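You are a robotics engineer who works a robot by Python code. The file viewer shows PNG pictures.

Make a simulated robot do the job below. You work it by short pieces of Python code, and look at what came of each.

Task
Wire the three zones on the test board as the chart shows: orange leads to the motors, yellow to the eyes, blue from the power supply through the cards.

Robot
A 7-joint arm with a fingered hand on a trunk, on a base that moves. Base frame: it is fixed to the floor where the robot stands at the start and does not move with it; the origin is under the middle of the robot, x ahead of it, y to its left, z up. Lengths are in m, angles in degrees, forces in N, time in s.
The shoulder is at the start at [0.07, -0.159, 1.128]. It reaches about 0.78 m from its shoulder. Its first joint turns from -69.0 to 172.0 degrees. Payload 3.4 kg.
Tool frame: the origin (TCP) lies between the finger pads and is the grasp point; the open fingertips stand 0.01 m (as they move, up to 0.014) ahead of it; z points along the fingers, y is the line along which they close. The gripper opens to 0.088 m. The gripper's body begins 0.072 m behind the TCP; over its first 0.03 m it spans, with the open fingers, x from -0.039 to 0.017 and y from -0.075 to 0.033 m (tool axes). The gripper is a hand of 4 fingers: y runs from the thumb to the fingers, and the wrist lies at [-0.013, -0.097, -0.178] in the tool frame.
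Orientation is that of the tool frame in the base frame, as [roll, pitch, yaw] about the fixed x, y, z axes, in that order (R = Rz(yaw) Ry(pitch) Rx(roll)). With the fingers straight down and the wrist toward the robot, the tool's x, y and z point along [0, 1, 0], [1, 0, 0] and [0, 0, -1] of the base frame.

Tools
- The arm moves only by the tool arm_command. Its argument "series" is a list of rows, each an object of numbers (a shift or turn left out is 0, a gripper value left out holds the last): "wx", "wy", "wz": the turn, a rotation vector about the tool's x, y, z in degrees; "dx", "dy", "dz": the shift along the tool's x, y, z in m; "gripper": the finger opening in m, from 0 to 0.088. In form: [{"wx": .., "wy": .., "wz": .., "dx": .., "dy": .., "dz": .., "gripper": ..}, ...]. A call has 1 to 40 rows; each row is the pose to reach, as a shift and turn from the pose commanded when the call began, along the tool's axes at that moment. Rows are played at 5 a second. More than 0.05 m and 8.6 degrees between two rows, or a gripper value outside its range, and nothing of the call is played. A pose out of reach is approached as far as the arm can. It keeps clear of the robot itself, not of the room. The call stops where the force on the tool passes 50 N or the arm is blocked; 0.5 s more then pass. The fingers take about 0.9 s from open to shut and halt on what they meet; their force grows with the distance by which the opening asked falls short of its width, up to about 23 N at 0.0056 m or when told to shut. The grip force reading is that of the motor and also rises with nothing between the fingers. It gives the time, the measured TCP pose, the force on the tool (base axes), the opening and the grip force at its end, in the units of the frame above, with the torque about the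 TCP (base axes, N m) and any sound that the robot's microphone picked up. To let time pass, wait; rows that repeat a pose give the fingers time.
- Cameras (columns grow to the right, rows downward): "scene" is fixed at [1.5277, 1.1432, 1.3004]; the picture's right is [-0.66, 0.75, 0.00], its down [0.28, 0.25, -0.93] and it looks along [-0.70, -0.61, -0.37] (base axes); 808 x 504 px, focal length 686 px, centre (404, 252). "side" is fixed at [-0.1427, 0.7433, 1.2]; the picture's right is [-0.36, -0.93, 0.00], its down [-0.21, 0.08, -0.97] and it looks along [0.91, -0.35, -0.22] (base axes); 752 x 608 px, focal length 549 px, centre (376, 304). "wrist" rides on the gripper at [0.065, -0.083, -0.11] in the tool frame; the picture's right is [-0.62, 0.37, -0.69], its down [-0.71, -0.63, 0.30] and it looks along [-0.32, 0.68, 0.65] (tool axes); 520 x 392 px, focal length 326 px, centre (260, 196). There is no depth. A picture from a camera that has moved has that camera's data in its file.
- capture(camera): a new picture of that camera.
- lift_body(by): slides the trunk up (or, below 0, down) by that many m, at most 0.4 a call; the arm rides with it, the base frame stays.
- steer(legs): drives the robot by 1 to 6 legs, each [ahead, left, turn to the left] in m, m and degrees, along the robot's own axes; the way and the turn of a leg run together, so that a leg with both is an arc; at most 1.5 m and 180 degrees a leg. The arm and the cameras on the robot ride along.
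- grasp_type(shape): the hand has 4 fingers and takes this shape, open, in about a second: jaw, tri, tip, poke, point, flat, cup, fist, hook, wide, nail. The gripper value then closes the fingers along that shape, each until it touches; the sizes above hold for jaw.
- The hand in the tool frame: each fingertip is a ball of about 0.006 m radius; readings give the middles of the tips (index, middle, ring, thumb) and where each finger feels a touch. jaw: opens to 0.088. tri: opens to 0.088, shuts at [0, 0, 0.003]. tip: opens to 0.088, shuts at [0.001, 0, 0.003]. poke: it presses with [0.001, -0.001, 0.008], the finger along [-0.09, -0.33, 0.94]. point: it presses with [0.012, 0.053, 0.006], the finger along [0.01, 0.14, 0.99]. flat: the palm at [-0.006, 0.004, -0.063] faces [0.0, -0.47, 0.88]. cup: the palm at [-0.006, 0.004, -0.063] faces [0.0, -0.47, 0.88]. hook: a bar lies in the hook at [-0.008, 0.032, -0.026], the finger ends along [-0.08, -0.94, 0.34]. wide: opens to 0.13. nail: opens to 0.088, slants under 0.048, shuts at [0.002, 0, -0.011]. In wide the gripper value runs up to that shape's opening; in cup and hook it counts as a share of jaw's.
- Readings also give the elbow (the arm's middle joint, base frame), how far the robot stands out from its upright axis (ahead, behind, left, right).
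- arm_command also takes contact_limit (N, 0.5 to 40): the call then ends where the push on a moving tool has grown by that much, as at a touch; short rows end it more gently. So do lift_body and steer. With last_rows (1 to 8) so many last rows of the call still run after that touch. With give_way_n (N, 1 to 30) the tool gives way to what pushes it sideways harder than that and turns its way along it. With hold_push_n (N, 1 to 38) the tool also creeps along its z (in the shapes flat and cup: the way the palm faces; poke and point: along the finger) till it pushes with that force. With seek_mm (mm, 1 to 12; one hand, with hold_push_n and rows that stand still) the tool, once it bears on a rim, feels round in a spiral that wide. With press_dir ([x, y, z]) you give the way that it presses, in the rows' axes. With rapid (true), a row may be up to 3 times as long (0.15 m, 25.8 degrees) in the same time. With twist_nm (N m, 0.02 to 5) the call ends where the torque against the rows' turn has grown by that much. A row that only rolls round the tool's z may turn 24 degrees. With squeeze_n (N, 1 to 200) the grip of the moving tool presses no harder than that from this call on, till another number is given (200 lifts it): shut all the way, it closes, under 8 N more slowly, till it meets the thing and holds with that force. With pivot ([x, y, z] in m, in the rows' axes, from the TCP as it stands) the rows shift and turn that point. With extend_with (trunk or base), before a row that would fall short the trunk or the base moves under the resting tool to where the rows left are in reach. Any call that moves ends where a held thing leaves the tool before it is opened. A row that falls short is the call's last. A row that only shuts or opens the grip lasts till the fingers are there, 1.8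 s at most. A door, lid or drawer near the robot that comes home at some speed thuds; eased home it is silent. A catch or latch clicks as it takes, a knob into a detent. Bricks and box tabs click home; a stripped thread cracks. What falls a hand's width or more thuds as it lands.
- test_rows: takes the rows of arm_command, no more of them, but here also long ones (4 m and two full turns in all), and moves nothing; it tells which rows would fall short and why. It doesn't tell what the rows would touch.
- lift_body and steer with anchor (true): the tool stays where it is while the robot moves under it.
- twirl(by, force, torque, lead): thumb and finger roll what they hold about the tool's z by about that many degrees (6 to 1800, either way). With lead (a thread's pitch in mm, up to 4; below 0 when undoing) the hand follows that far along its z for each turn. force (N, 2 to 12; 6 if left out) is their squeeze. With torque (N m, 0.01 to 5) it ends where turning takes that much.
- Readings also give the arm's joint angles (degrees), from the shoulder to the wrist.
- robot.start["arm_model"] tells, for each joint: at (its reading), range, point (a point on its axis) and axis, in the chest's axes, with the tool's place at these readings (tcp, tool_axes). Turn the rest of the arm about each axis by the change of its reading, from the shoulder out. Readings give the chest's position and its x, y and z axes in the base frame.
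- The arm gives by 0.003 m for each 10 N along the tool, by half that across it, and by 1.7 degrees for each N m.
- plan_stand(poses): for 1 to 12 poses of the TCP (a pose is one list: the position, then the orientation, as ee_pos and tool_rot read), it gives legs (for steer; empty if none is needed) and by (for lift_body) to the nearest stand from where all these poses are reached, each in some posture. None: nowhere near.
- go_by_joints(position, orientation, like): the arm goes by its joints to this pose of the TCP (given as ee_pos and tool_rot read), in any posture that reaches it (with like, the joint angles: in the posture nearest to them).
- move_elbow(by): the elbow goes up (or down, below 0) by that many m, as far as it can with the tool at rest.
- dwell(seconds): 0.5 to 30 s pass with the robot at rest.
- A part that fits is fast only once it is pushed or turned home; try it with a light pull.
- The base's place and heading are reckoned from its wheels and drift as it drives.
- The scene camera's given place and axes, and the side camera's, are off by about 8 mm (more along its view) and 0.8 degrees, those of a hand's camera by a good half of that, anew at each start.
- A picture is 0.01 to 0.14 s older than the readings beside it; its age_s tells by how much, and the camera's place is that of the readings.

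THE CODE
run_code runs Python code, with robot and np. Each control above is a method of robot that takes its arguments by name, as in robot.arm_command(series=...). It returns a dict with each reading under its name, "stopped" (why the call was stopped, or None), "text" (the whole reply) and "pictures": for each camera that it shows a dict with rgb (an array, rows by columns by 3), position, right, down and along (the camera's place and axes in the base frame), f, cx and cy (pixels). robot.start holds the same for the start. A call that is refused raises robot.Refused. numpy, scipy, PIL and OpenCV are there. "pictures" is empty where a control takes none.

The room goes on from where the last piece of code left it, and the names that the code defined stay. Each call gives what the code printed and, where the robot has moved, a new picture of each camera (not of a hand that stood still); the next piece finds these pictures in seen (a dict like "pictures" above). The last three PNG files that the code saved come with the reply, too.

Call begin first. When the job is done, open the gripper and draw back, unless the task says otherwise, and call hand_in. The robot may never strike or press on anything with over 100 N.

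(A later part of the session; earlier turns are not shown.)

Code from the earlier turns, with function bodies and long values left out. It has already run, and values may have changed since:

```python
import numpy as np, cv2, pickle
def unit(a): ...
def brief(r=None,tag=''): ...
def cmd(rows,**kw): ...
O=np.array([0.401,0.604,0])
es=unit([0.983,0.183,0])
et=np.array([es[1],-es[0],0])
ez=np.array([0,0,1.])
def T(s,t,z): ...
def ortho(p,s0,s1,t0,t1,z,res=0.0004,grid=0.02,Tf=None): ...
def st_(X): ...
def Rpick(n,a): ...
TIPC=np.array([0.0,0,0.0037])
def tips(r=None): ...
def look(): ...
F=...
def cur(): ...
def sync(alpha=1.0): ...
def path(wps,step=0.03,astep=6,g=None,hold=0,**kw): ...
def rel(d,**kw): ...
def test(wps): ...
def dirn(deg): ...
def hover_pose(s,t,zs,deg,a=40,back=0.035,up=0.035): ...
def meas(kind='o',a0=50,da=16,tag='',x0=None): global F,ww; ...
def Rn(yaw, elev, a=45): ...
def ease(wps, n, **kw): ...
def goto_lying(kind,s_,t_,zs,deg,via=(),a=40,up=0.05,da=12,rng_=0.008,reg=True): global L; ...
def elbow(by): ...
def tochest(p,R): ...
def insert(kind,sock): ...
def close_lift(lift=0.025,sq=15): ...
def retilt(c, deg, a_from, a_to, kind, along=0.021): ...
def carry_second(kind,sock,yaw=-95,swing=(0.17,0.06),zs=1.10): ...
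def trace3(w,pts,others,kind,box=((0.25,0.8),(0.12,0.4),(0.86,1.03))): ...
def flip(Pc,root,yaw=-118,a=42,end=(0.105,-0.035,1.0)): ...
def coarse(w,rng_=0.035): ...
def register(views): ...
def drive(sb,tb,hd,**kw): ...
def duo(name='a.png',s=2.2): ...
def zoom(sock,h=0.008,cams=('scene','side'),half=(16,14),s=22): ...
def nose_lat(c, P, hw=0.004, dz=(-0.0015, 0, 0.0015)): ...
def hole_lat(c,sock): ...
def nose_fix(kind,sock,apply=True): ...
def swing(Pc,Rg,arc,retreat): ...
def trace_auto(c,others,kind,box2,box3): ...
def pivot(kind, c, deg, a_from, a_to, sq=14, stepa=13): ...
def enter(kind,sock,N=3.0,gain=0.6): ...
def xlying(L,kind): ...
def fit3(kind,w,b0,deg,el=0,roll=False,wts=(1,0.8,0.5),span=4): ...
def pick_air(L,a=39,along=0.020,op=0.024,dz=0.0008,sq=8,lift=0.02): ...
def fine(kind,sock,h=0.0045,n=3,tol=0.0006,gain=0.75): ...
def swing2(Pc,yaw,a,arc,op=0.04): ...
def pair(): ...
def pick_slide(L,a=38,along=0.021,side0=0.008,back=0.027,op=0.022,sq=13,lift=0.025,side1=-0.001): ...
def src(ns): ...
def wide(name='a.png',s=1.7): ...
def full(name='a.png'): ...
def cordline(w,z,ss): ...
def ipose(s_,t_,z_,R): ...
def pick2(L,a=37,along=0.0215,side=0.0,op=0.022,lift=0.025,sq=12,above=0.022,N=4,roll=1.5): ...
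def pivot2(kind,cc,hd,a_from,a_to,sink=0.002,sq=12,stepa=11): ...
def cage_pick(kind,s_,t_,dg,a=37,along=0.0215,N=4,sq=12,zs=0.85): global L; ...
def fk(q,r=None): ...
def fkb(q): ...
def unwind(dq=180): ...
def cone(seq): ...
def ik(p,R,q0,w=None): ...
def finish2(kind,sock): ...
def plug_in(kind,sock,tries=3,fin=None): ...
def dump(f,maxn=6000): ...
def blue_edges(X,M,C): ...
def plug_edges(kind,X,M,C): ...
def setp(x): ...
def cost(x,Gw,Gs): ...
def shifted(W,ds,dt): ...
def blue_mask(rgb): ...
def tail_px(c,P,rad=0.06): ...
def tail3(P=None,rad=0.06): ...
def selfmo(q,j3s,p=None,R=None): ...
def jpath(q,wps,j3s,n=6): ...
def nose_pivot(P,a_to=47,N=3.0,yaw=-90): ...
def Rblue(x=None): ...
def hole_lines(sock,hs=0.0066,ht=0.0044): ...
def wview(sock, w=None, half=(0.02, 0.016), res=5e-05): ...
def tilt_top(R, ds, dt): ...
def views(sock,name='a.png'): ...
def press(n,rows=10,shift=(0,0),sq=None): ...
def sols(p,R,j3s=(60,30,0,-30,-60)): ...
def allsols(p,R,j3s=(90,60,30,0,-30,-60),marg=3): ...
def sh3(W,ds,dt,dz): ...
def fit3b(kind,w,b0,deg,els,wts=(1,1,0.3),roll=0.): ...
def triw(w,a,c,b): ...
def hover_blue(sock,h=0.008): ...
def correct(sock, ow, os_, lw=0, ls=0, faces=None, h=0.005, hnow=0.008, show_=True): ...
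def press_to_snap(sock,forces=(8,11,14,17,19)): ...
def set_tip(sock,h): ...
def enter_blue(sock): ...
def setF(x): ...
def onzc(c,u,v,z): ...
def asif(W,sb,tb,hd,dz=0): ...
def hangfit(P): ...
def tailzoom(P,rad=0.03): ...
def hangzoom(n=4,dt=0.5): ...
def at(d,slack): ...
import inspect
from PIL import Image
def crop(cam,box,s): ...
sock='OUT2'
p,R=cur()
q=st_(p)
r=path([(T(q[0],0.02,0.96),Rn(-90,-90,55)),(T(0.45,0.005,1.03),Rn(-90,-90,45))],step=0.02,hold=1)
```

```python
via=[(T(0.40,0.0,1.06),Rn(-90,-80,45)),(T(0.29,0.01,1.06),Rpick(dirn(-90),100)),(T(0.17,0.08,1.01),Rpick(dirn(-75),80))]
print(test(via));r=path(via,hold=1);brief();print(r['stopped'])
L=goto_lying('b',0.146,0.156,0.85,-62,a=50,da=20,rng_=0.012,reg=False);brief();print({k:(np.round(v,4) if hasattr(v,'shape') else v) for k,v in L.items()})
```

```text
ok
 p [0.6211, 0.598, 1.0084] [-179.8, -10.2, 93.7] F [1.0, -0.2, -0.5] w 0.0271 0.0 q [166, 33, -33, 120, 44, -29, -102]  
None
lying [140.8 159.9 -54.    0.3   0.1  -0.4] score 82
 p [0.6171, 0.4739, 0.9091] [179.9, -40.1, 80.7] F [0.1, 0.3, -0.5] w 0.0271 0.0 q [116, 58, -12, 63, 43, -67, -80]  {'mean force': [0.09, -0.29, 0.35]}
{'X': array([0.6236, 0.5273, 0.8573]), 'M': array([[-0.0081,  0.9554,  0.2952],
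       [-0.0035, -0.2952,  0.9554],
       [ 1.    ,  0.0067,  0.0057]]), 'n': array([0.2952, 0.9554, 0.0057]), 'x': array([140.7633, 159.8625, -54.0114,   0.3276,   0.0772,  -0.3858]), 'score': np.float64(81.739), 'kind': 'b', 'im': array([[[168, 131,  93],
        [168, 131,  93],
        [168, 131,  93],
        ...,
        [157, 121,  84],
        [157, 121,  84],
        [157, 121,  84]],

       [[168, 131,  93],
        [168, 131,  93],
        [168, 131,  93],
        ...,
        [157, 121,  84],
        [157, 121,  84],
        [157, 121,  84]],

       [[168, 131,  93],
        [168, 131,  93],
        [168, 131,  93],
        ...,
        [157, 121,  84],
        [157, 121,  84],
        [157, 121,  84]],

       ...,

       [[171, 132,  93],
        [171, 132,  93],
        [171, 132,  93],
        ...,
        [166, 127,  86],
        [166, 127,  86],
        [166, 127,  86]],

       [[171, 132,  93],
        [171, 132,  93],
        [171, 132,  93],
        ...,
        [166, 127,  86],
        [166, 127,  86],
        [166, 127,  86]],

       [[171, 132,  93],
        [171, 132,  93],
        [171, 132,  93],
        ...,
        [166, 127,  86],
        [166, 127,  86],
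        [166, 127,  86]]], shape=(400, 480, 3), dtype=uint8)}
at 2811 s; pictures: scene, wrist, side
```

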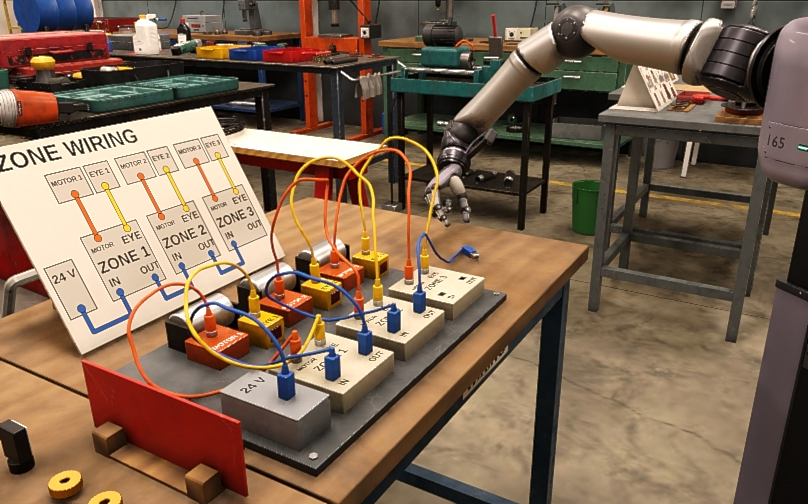

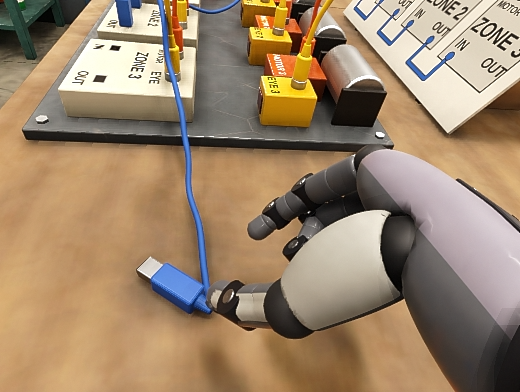

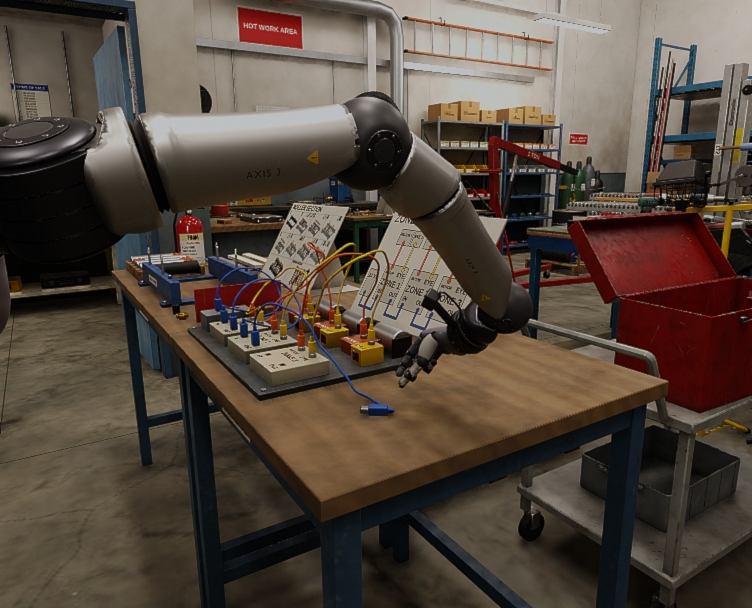

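```python
w=look();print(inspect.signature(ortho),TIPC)
def topview(w,s0,t0,z,half=0.05,px=8000):
    n=int(2*half*px);g=(np.arange(n)+.5)/px-half
    S,Tt=np.meshgrid(s0-g,t0-g)   # picture: left = +s, up = +t
    X=O+S[...,None]*es+Tt[...,None]*et;X[...,2]=T(0,0,z)[2]
    d=X-w['position'];zc=d@w['along'];u=w['cx']+w['f']*(d@w['right'])/zc;v=w['cy']+w['f']*(d@w['down'])/zc
    import cv2
    im=cv2.remap(w['rgb'],(u-0.5).astype(np.float32),(v-0.5).astype(np.float32),cv2.INTER_CUBIC)
    return im,lambda P:(int((s0+half-st_(P)[0])*px),int((t0+half-st_(P)[1])*px))
import cv2
im,f=topview(w,0.15,0.16,0.856)
n=unit(L['n']*[1,1,0]);y=Rpick(n,45)[:,1]
for al,col in((0.021,(255,0,0)),(0.016,(0,255,0))):
    c=L['X']-al*n
    for sg in(1,-1): cv2.circle(im,f(c+sg*0.018*y),48,col,1)
cv2.circle(im,f(L['X']),3,(255,255,0),-1)
Image.fromarray(im).save('a.png');Image.fromarray(L['im']).save('b.png')
```

```text
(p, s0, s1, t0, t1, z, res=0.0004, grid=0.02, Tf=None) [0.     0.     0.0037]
at 2811 s; pictures: a.png, b.png
```

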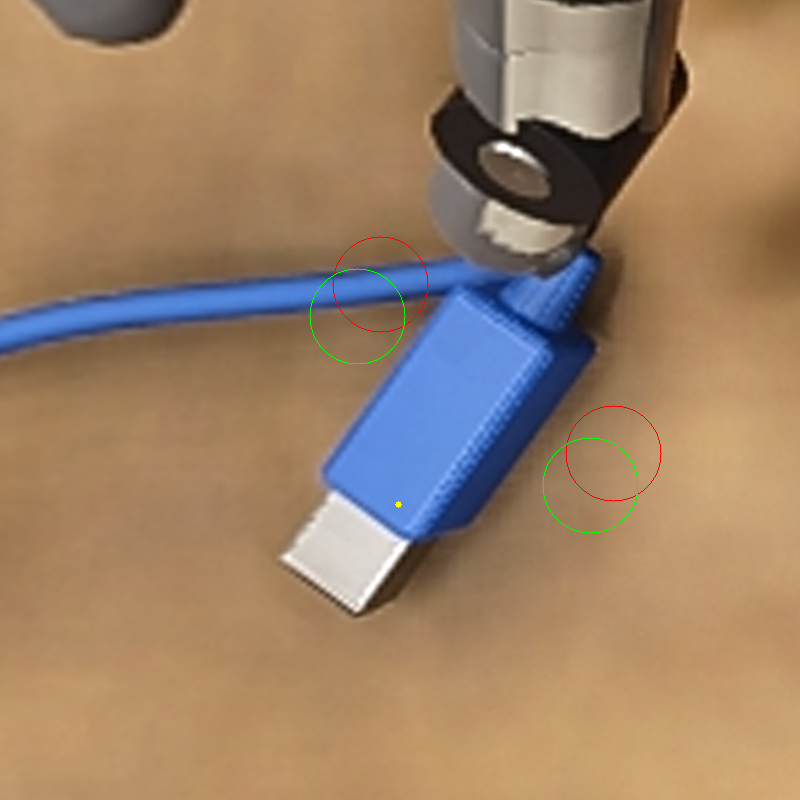

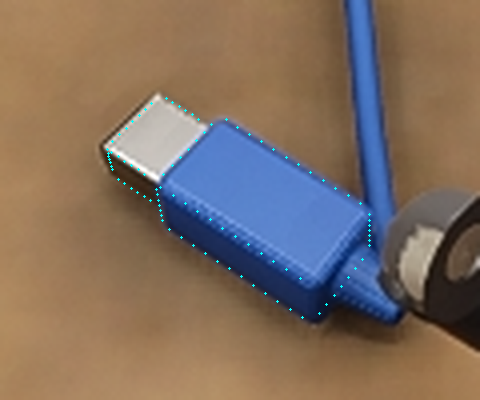

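```python
n=unit(L['n']*[1,1,0]);a1=62
R0=Rpick(n,a1);c0=L['X']-0.008*n
for (s1,t1,hd) in[(0.15,0.12,-105),(0.16,0.10,-105),(0.16,0.10,-115),(0.17,0.09,-110)]:
    R1=Rpick(dirn(hd),a1);X1=T(s1,t1,0.857);c1=X1-0.008*dirn(hd)
    W=[(c0+0.02*ez,R0),(c0,R0),(c1,R1)]
    out=[str(test(W))[:60]]
    for a in(40,50):
        R2=Rpick(dirn(hd),a);c2=X1-0.021*dirn(hd)
        out.append(str(test(W+[(c2+0.03*ez,R2),(c2-0.003*ez,R2)]))[:130])
    print(s1,t1,hd,out)
```

```text
0.15 0.12 -105 ['ok', 'would fall short: row 4, 5 (row 4: the arm is stretched; short by 0.004 m and 3.0 degrees; the last pose is in reach with the trun', 'ok']
0.16 0.1 -105 ['ok', 'would fall short: row 5 (row 5: the arm is stretched; short by 0.009 m and 0.0 degrees; the last pose is in reach with the trunk m', 'ok']
0.16 0.1 -115 ['ok', 'would fall short: row 5 (row 5: the arm is stretched; short by 0.031 m and 1.0 degrees; the last pose is in reach with the trunk m', 'ok']
0.17 0.09 -110 ['ok', 'ok', 'ok']
at 2811 s; pictures: scene, wrist, side
```

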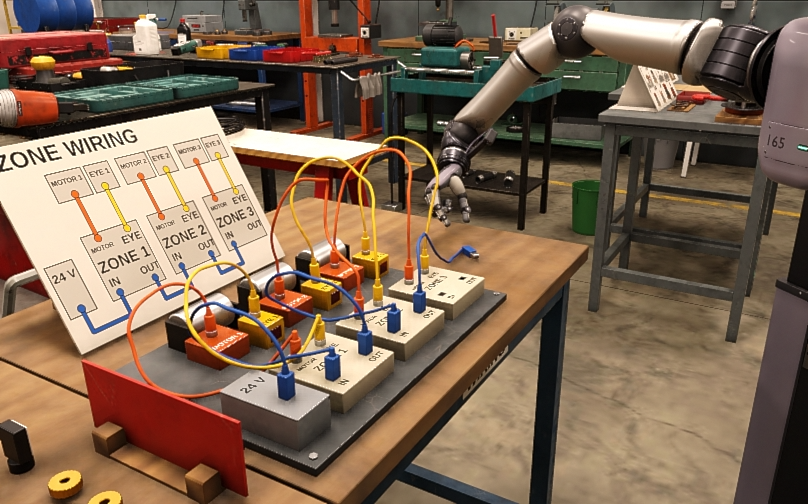

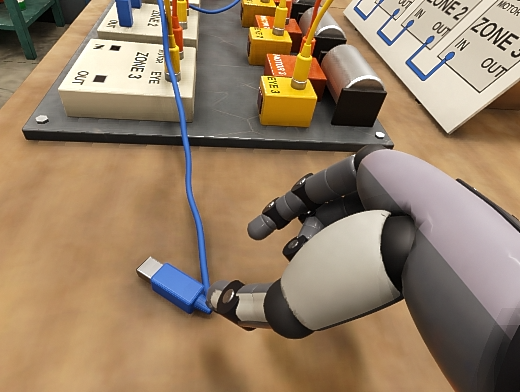

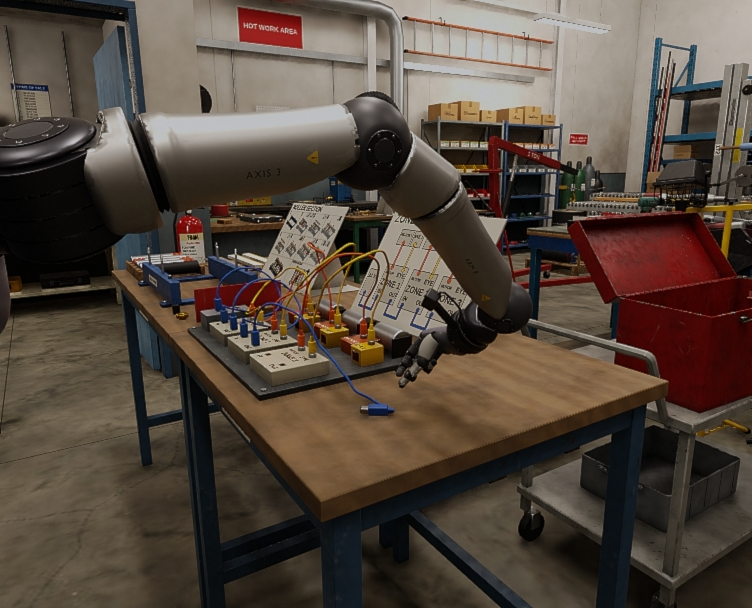

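```python
ok=pick_air(L,a=62,along=0.008,op=0.024,dz=0.0005,sq=7,lift=0.003);print(ok);brief()
```

```text
None [[ 0.0139  0.0098 -0.0007]
 [-0.0165 -0.0106  0.0007]] [[-0.0044, 0.02, 0.0094], None, None, [-0.0049, -0.0196, 0.0089]]
lifted 0.0078 3.6 [[0.0008, 0.006, 0.0036], None, None, [0.0007, -0.0091, 0.0033]]
True
 p [0.6208, 0.5188, 0.8623] [-180.0, -28.5, 72.7] F [0.2, 0.7, 0.3] w 0.0078 3.6 q [132, 62, -16, 89, 47, -34, -96]  {'mean force': [0.1, 0.32, -0.18], 'touch': [[0.0008, 0.006, 0.0036], None, None, [0.0007, -0.0091, 0.0033]]}
at 2820 s; pictures: scene, wrist, side
```

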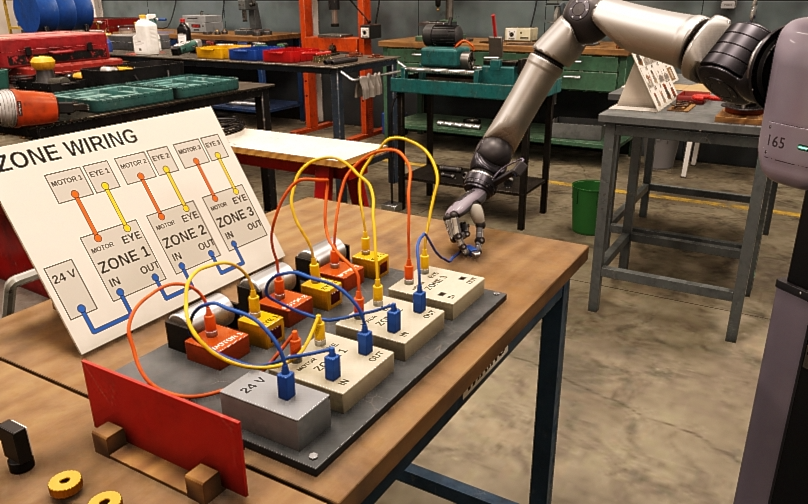

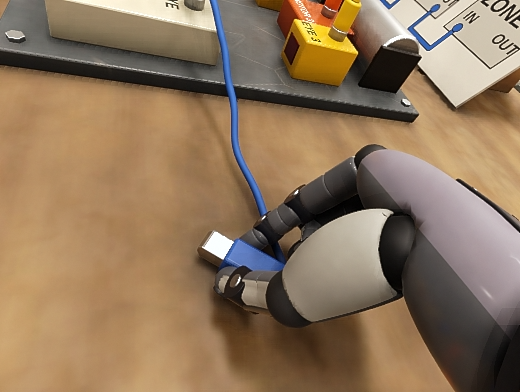

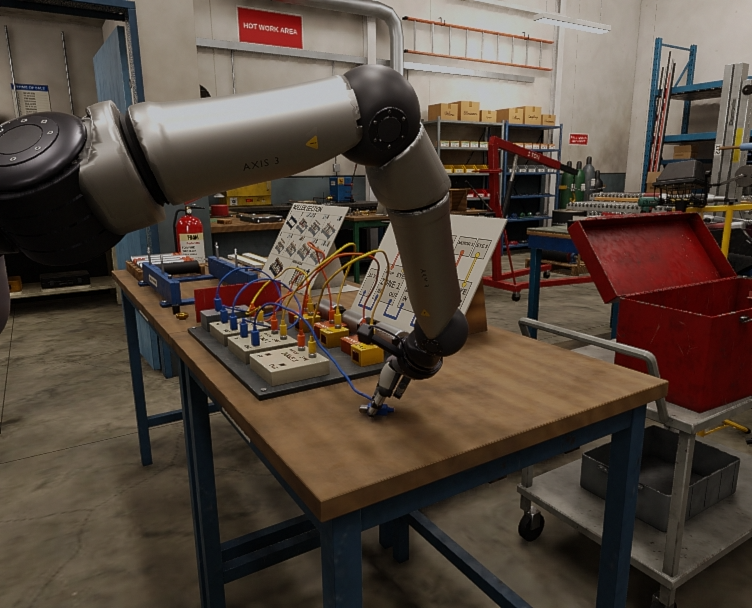

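```python
hd=-108;R1=Rpick(dirn(hd),a1);X1=T(0.155,0.10,0.857);c1=X1-0.008*dirn(hd)-R1@TIPC
p,R=cur();print(st_(p),st_(c1))
c1[2]=p[2]-0.0005
r=ease([(c1,R1)],14,hold=2);brief();print(r['stopped'])
r=path([(c1-0.002*ez,R1)],step=0.002,hold=2,contact_limit=2);sync();brief()
cmd([{'gripper':0.026}]*4);sync();p,R=cur()
r=path([(p+0.02*ez,R)],step=0.006,hold=1);brief()
```

```text
[0.1444 0.1546 0.8637] [0.158  0.1093 0.8603]
 p [0.62, 0.5661, 0.861] [-179.9, -28.2, 126.5] F [-0.2, -0.6, 0.1] w 0.0083 3.0 q [108, 45, -3, 68, 25, -68, -105]  {'mean force': [-0.28, 0.18, 0.05], 'touch': [[0.0011, 0.0056, 0.0043], None, None, [0.0011, -0.0085, 0.003]]}
None
 p [0.6204, 0.5653, 0.8602] [-179.9, -28.2, 126.5] F [0.1, 1.0, 1.1] w 0.0084 3.3 q [108, 45, -3, 68, 25, -69, -105]  {'mean force': [0.15, 0.5, 1.0], 'touch': [[0.0005, 0.0067, 0.0038], None, None, [-0.0002, -0.0093, 0.0048]]}
 p [0.6186, 0.5667, 0.8806] [-180.0, -28.2, 126.4] F [0.2, -0.2, 0.6] w 0.0261 0.1 q [114, 45, -7, 72, 25, -68, -105]
at 2828 s; pictures: scene, wrist, side
```

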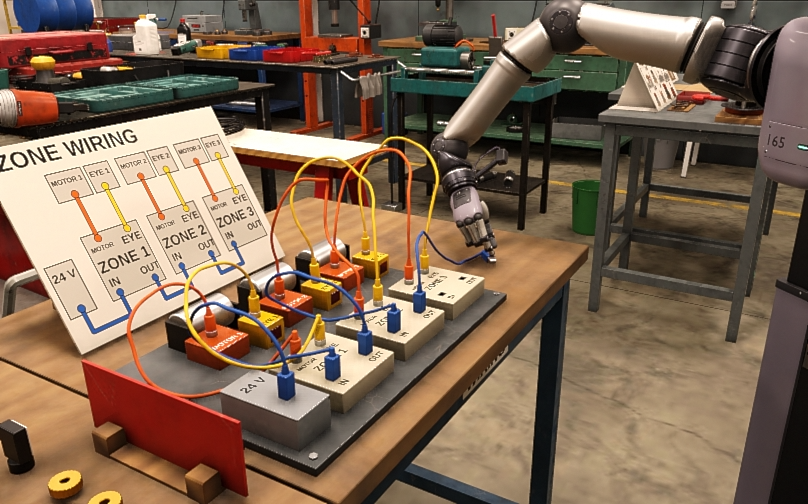

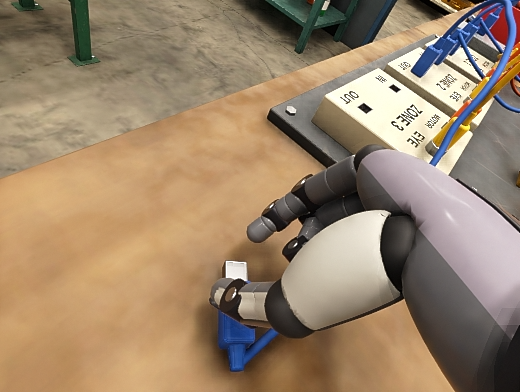

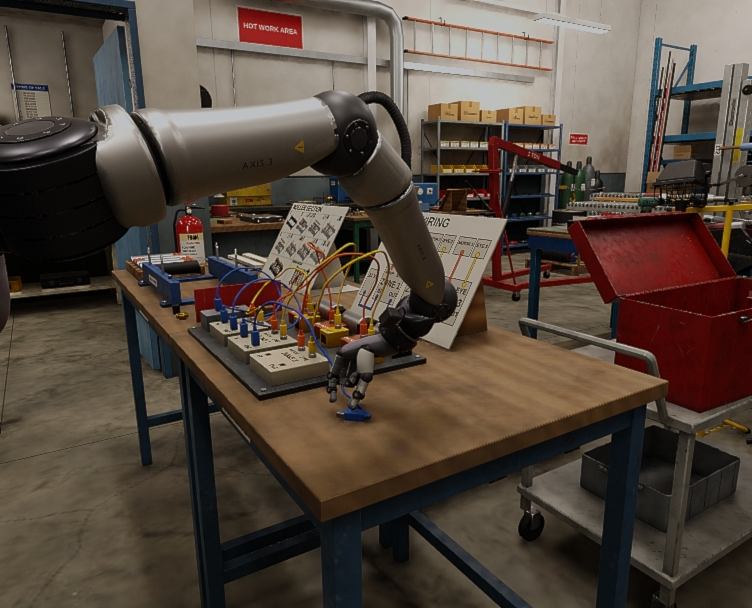

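```python
P=tail3(T(0.145,0.11,0.857),rad=0.03)[0];print(P)
L=goto_lying('b',P[0]+0.005,P[1]-0.008,0.85,-55,a=55,da=25,rng_=0.014,reg=False);brief()
w=look();im,f=topview(w,P[0],P[1],0.856);Image.fromarray(im).save('a.png');Image.fromarray(L['im']).save('b.png')
```

```text
[0.1459 0.1246 0.8569]
lying [145.3 119.3 -45.2   0.5  -0.   -0. ] score 85
 p [0.6008, 0.5175, 0.9093] [-180.0, -35.0, 74.0] F [-0.3, -0.5, -0.5] w 0.0261 0.0 q [141, 58, -29, 90, 46, -47, -90]  {'mean force': [-0.28, 0.05, 0.2]}
at 2830 s; pictures: scene, wrist, side, a.png, b.png
```

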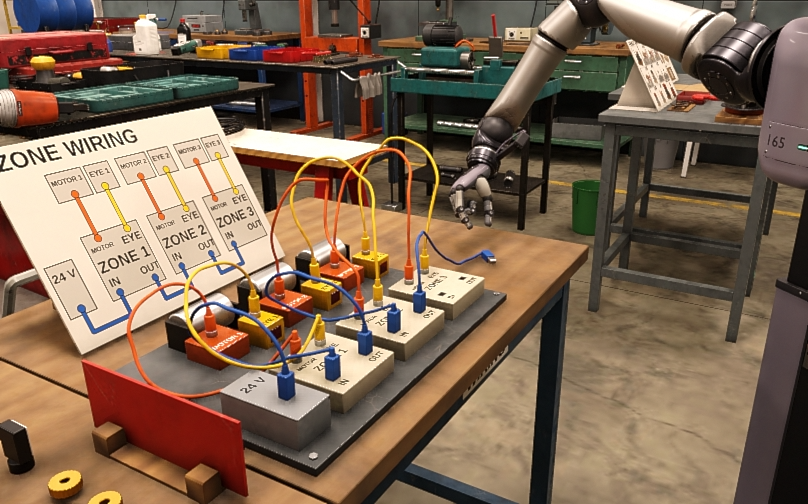

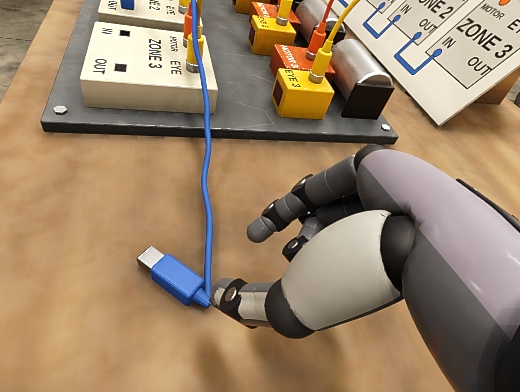

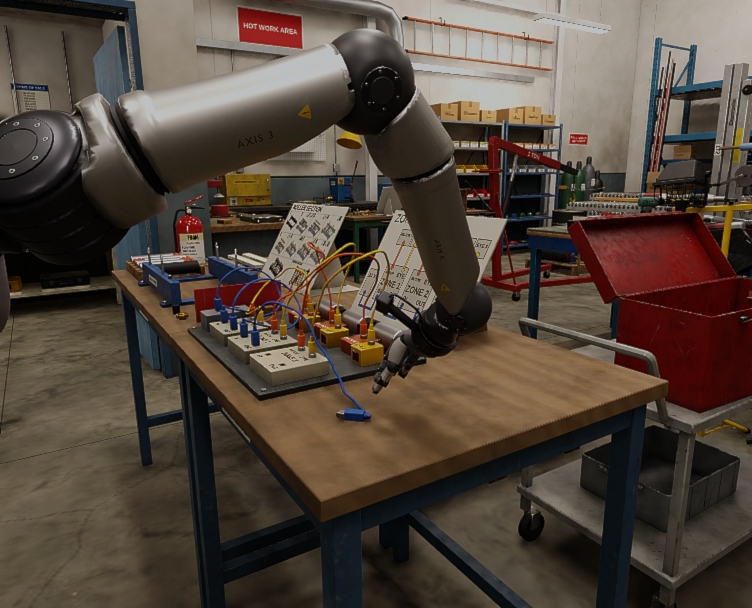

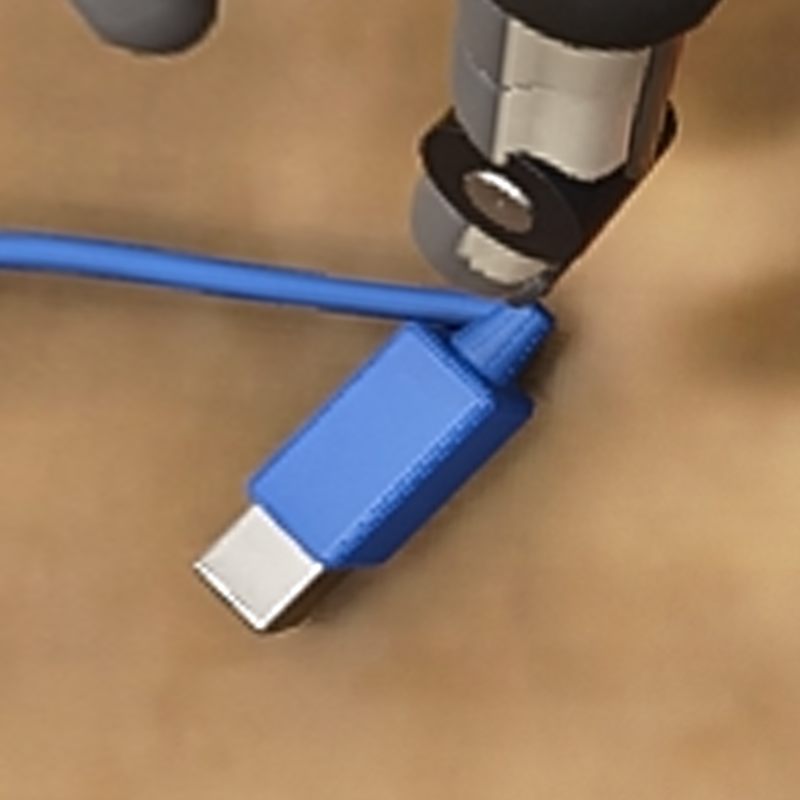

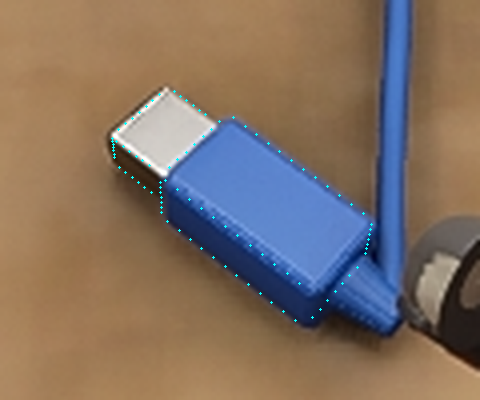

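```python
n=unit(L['n']*[1,1,0]);a1=58;print(st_(L['X']))
R0=Rpick(n,a1);c0=L['X']-0.008*n
for (s1,t1,hd) in[(0.085,0.10,-100),(0.085,0.085,-105),(0.09,0.11,-100)]:
    R1=Rpick(dirn(hd),a1);X1=T(s1,t1,0.857);c1=X1-0.008*dirn(hd)
    W=[(c0+0.02*ez,R0),(c0,R0),(c1,R1)]
    out=[str(test(W))[:60]]
    for a in(40,50):
        R2=Rpick(dirn(hd),a);c2=X1-0.021*dirn(hd)
        out.append(str(test(W+[(c2+0.03*ez,R2),(c2-0.003*ez,R2)]))[:130])
    print(s1,t1,hd,out)
```

```text
[0.1566 0.1079 0.8572]
0.085 0.1 -100 ['ok', 'ok', 'ok']
0.085 0.085 -105 ['ok', 'ok', 'ok']
0.09 0.11 -100 ['ok', 'ok', 'ok']
at 2830 s; pictures: scene, wrist, side
```

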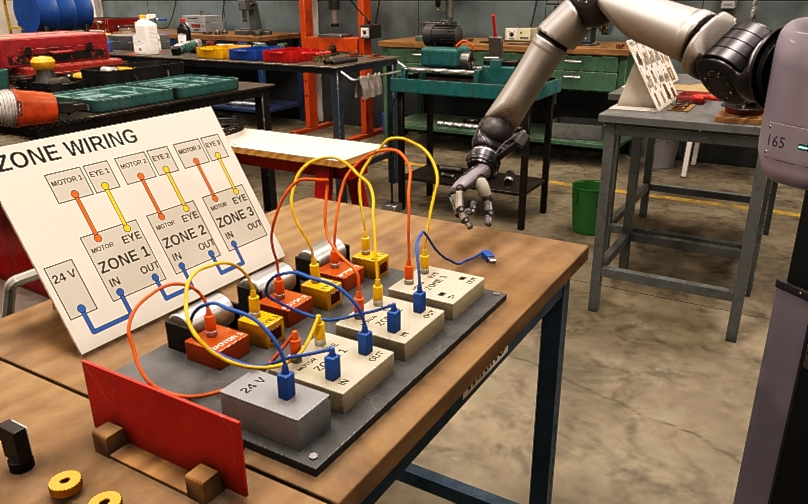

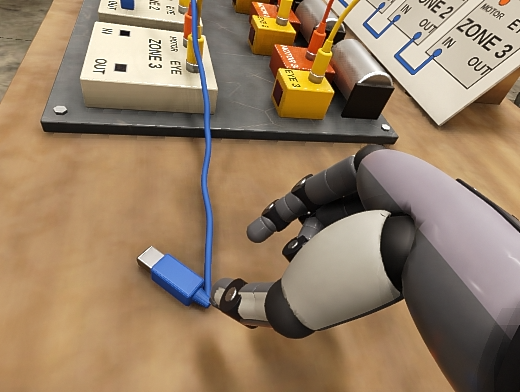

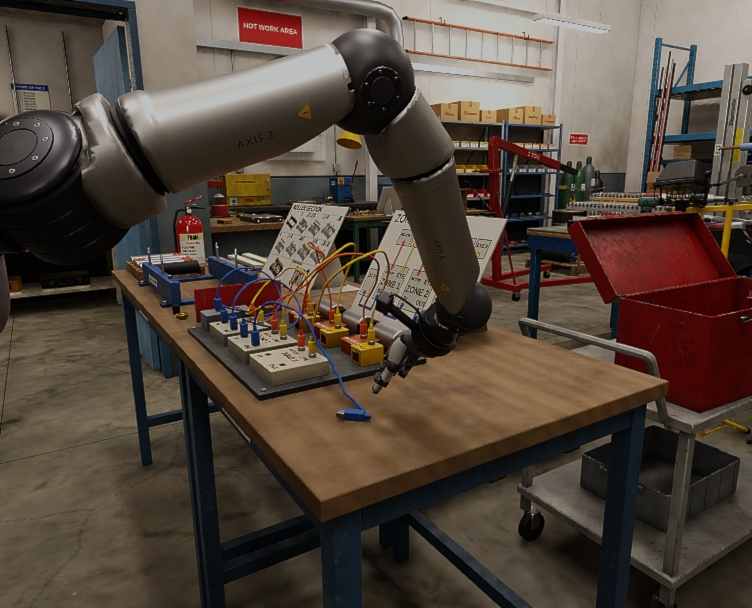

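```python
ok=pick_air(L,a=a1,along=0.008,op=0.024,dz=0.001,sq=7,lift=0.003);print(ok)
if ok:
    hd=-100;R1=Rpick(dirn(hd),a1);X1=T(0.09,0.09,0.857);c1=X1-0.008*dirn(hd)-R1@TIPC
    p,R=cur();c1[2]=p[2]-0.0015
    r=ease([(c1,R1)],14,hold=3);brief();print(r['stopped'])
```

```text
None [[ 0.0115  0.0121 -0.001 ]
 [-0.0158 -0.0129  0.0011]] None
lifted 0.0117 6.9 [[0.0008, 0.006, 0.0034], None, None, [0.0006, -0.0093, 0.0021]]
True
 p [0.5525, 0.5527, 0.8634] [-180.0, -32.0, 118.7] F [0.3, 0.8, -0.3] w 0.0118 6.8 q [115, 55, -10, 74, 22, -68, -105]  {'mean force': [0.21, -0.13, -0.01], 'touch': [[0.0005, 0.0058, 0.003], None, None, [0.0002, -0.0093, 0.0018]]}
None
at 2841 s; pictures: scene, wrist, side
```

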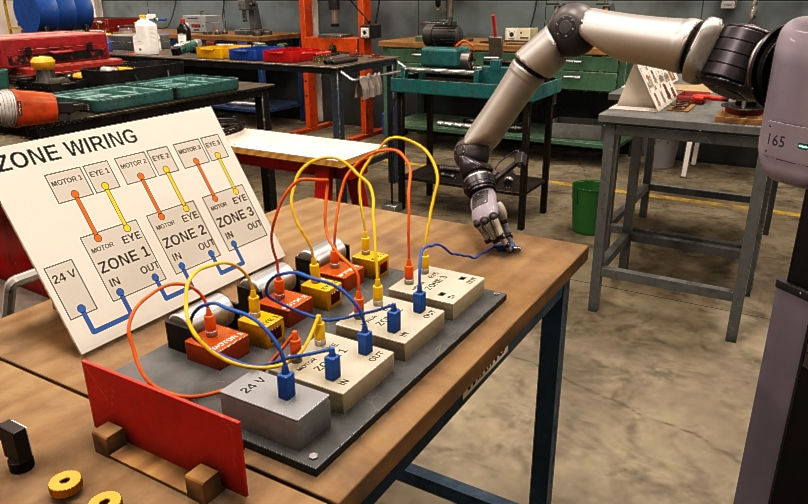

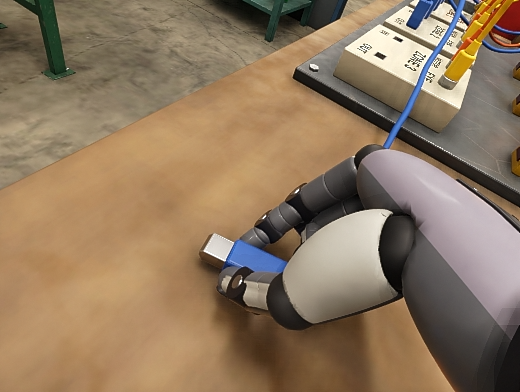

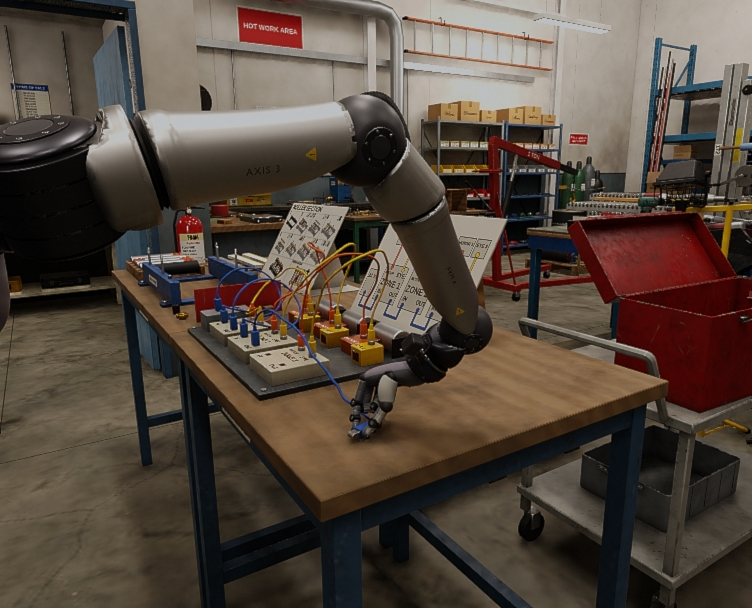

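```python
p,R=cur();r=path([(p-0.003*ez,R)],step=0.0015,hold=2,contact_limit=2);sync();brief()
cmd([{'gripper':0.024}]*5);sync();brief()
```

```text
p [0.5548, 0.5534, 0.8599] [-180.0, -32.0, 118.7] F [-0.4, 0.6, 0.5] w 0.012 7.0 q [114, 55, -10, 73, 22, -68, -105] STOP:stopped in row 5: the force on the tool changed by as much as was asked; the commanded pose now lies on the row's line, as far along as the tool got {'mean force': [0.02, -0.26, 1.97], 'touch': [[0.0007, 0.0056, 0.0028], None, None, [0.0011, -0.0092, 0.0019]], 'stopped in row 5': "the force on the tool changed by as much as was asked; the commanded pose now lies on the row's line, as far along as the tool got"}
 p [0.5549, 0.5533, 0.8598] [-180.0, -32.0, 118.7] F [1.2, -0.4, 0.1] w 0.0242 0.0 q [114, 55, -10, 73, 22, -68, -105]  {'mean force': [0.02, 0.18, 0.37]}
at 2844 s; pictures: scene, wrist, side
```

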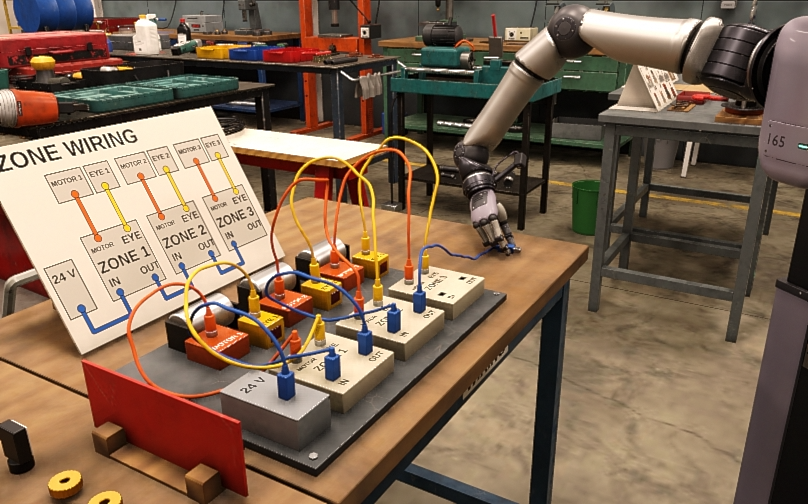

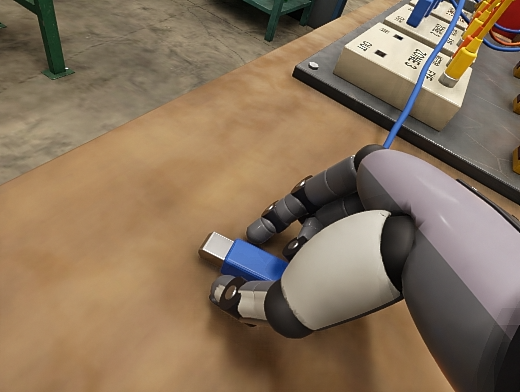

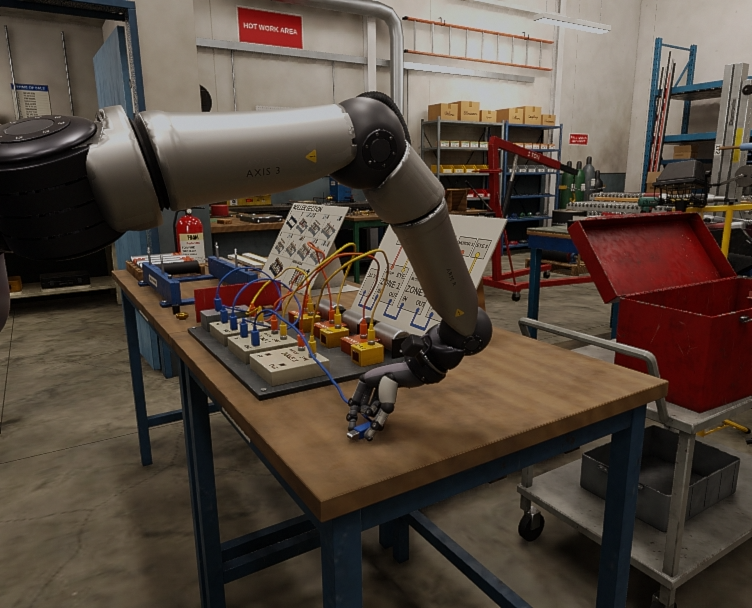

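```python
p,R=cur();r=path([(p+0.025*ez,R)],step=0.006)
L=goto_lying('b',0.094,0.106,0.85,-100,a=50,da=15,rng_=0.01,reg=False);brief()
w=look();im,f=topview(w,0.094,0.11,0.856)
n=unit(L['n']*[1,1,0]);y=Rpick(n,45)[:,1];c=L['X']-0.021*n
for sg in(1,-1): cv2.circle(im,f(c+sg*0.018*y),48,(255,0,0),1)
Image.fromarray(im).save('a.png');Image.fromarray(L['im']).save('b.png')
```

```text
lying [  92.1  107.7 -101.4    0.1    0.    -0. ] score 86
 p [0.578, 0.511, 0.9086] [179.9, -40.0, 118.6] F [0.4, 0.1, -0.1] w 0.0243 0.1 q [103, 52, -3, 50, 25, -90, -93]  {'mean force': [0.55, -0.62, 0.67]}
at 2847 s; pictures: scene, wrist, side, a.png, b.png
```

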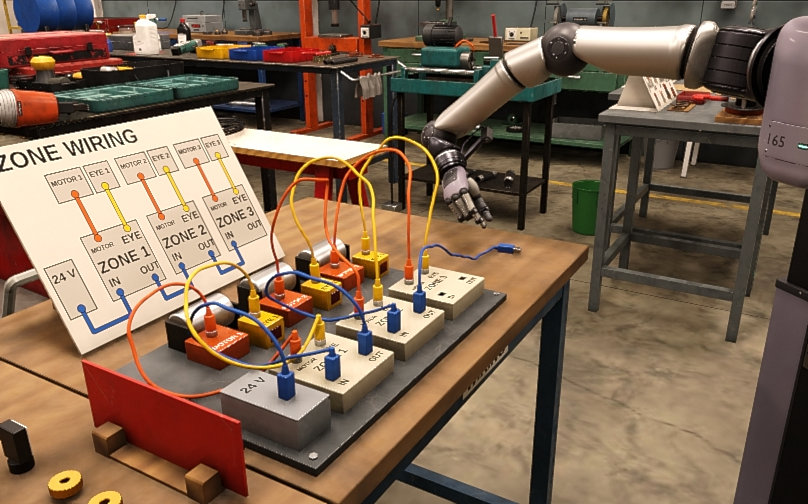

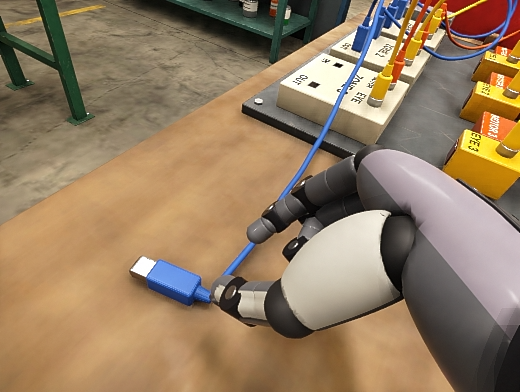

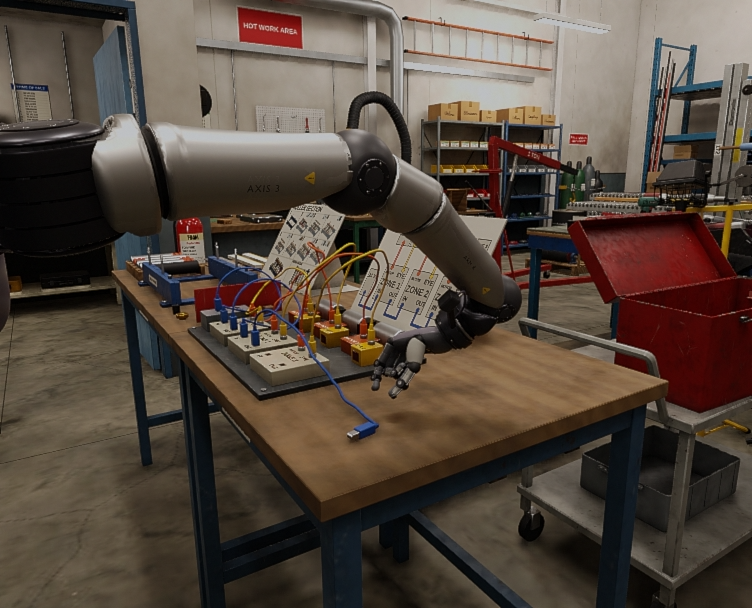

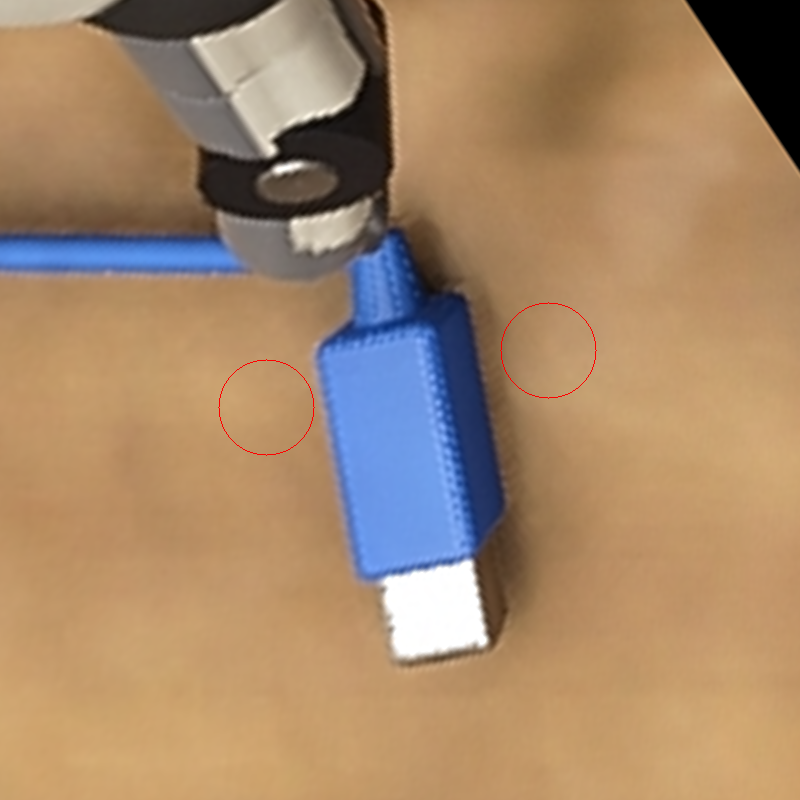

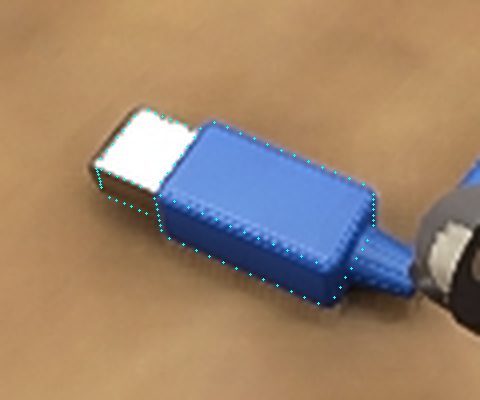

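```python
ok=pick_air(L,a=50,along=0.0215,op=0.024,dz=0.001,sq=10,lift=0.02);print(ok);brief()
meas('b',52,x0=[52,1,1,21.5,-1,-1.5]);print(F['x'])
```

```text
None [[ 0.0171 -0.0036  0.0026]
 [-0.0195  0.0045  0.0022]] None
False
 p [0.5589, 0.5388, 0.8627] [179.6, -39.8, 120.3] F [0.4, -1.4, -0.5] w 0.0243 0.0 q [99, 53, -1, 56, 24, -83, -99]  {'mean force': [0.27, 0.33, -0.23]}
 [50.7  0.1 -0.8 20.4 -1.3  0.1] 79 tip [0.0872 0.0822 0.86  ] n s,t,z [-0.195 -0.981  0.01 ]
[50.6984  0.0544 -0.8325 20.4133 -1.3361  0.1477]
at 2850 s; pictures: scene, wrist, side
```

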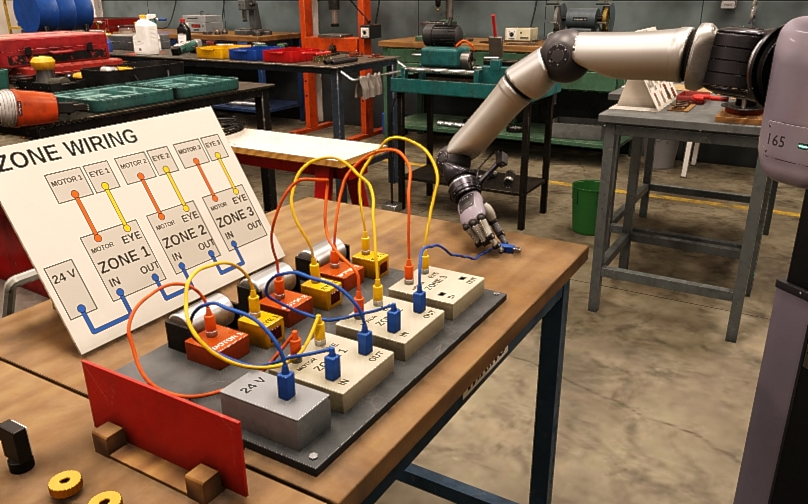

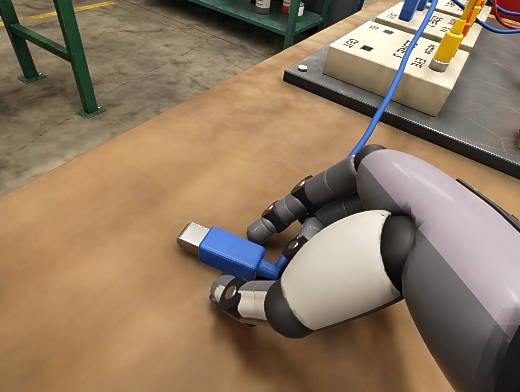

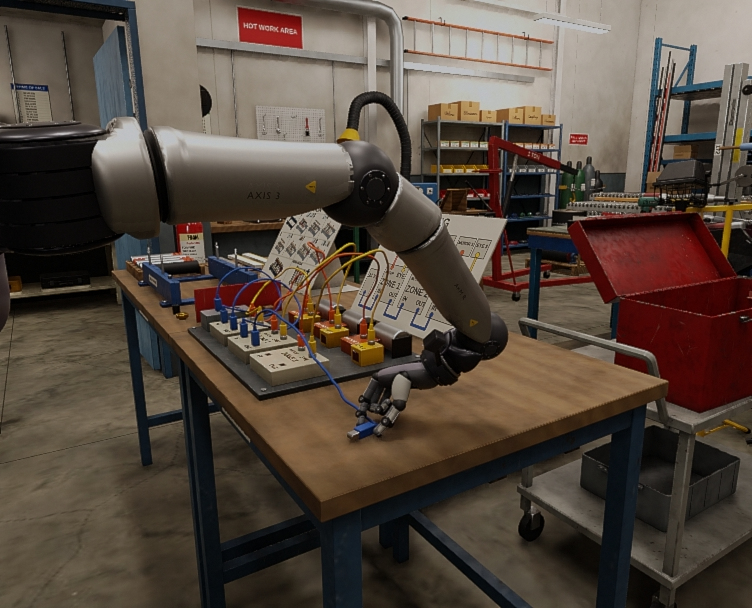

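```python
sync();p,R=cur();c=L['X']-0.0215*L['n']
r=path([(p-0.0025*ez-0.0006*n,R)],step=0.0015,contact_limit=3,hold=3);print(r['stopped'],np.round(tips()[[0,3]]-st_(c),4),r.get('touch'))
dzz=tips()[[0,3],2].mean()-st_(c)[2];print(dzz)
if dzz<0.002:
    r=cmd([{'gripper':0.0}]*4,squeeze_n=5);r=cmd([{'gripper':0.0}]*2,squeeze_n=10);r=rel([0,0,0.02],step=0.006,hold=2);print('lifted',r['gripper_width'],r['gripper_force'],r.get('touch'))
    brief();meas('b',52,x0=[52,1,1,21.5,-1,-1.5]);print(F['x'])
```

```text
stopped in row 5: the force on the tool changed by as much as was asked; the commanded pose now lies on the row's line, as far along as the tool got [[ 0.0178 -0.0035  0.0012]
 [-0.0174  0.0031  0.0014]] [[-0.0039, 0.0184, 0.0091], None, None, [-0.0045, -0.0195, 0.0105]]
0.0013074295171408012
lifted 0.012 4.0 [[0.0015, 0.0075, 0.0028], None, None, [0.0008, -0.0086, 0.0021]]
 p [0.5576, 0.5383, 0.8804] [179.7, -40.0, 120.1] F [0.3, -0.4, -0.3] w 0.012 4.0 q [105, 54, -3, 59, 22, -84, -98]  {'mean force': [0.23, 0.19, 0.09], 'touch': [[0.0015, 0.0075, 0.0028], None, None, [0.0008, -0.0086, 0.0021]]}
 [51.5  2.5  0.6 21.8 -1.1 -0. ] 84 tip [0.0837 0.0823 0.8776] n s,t,z [-0.235 -0.972  0.024]
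[51.4601  2.5094  0.6247 21.7894 -1.1432 -0.0091]
at 2856 s; pictures: scene, wrist, side
```

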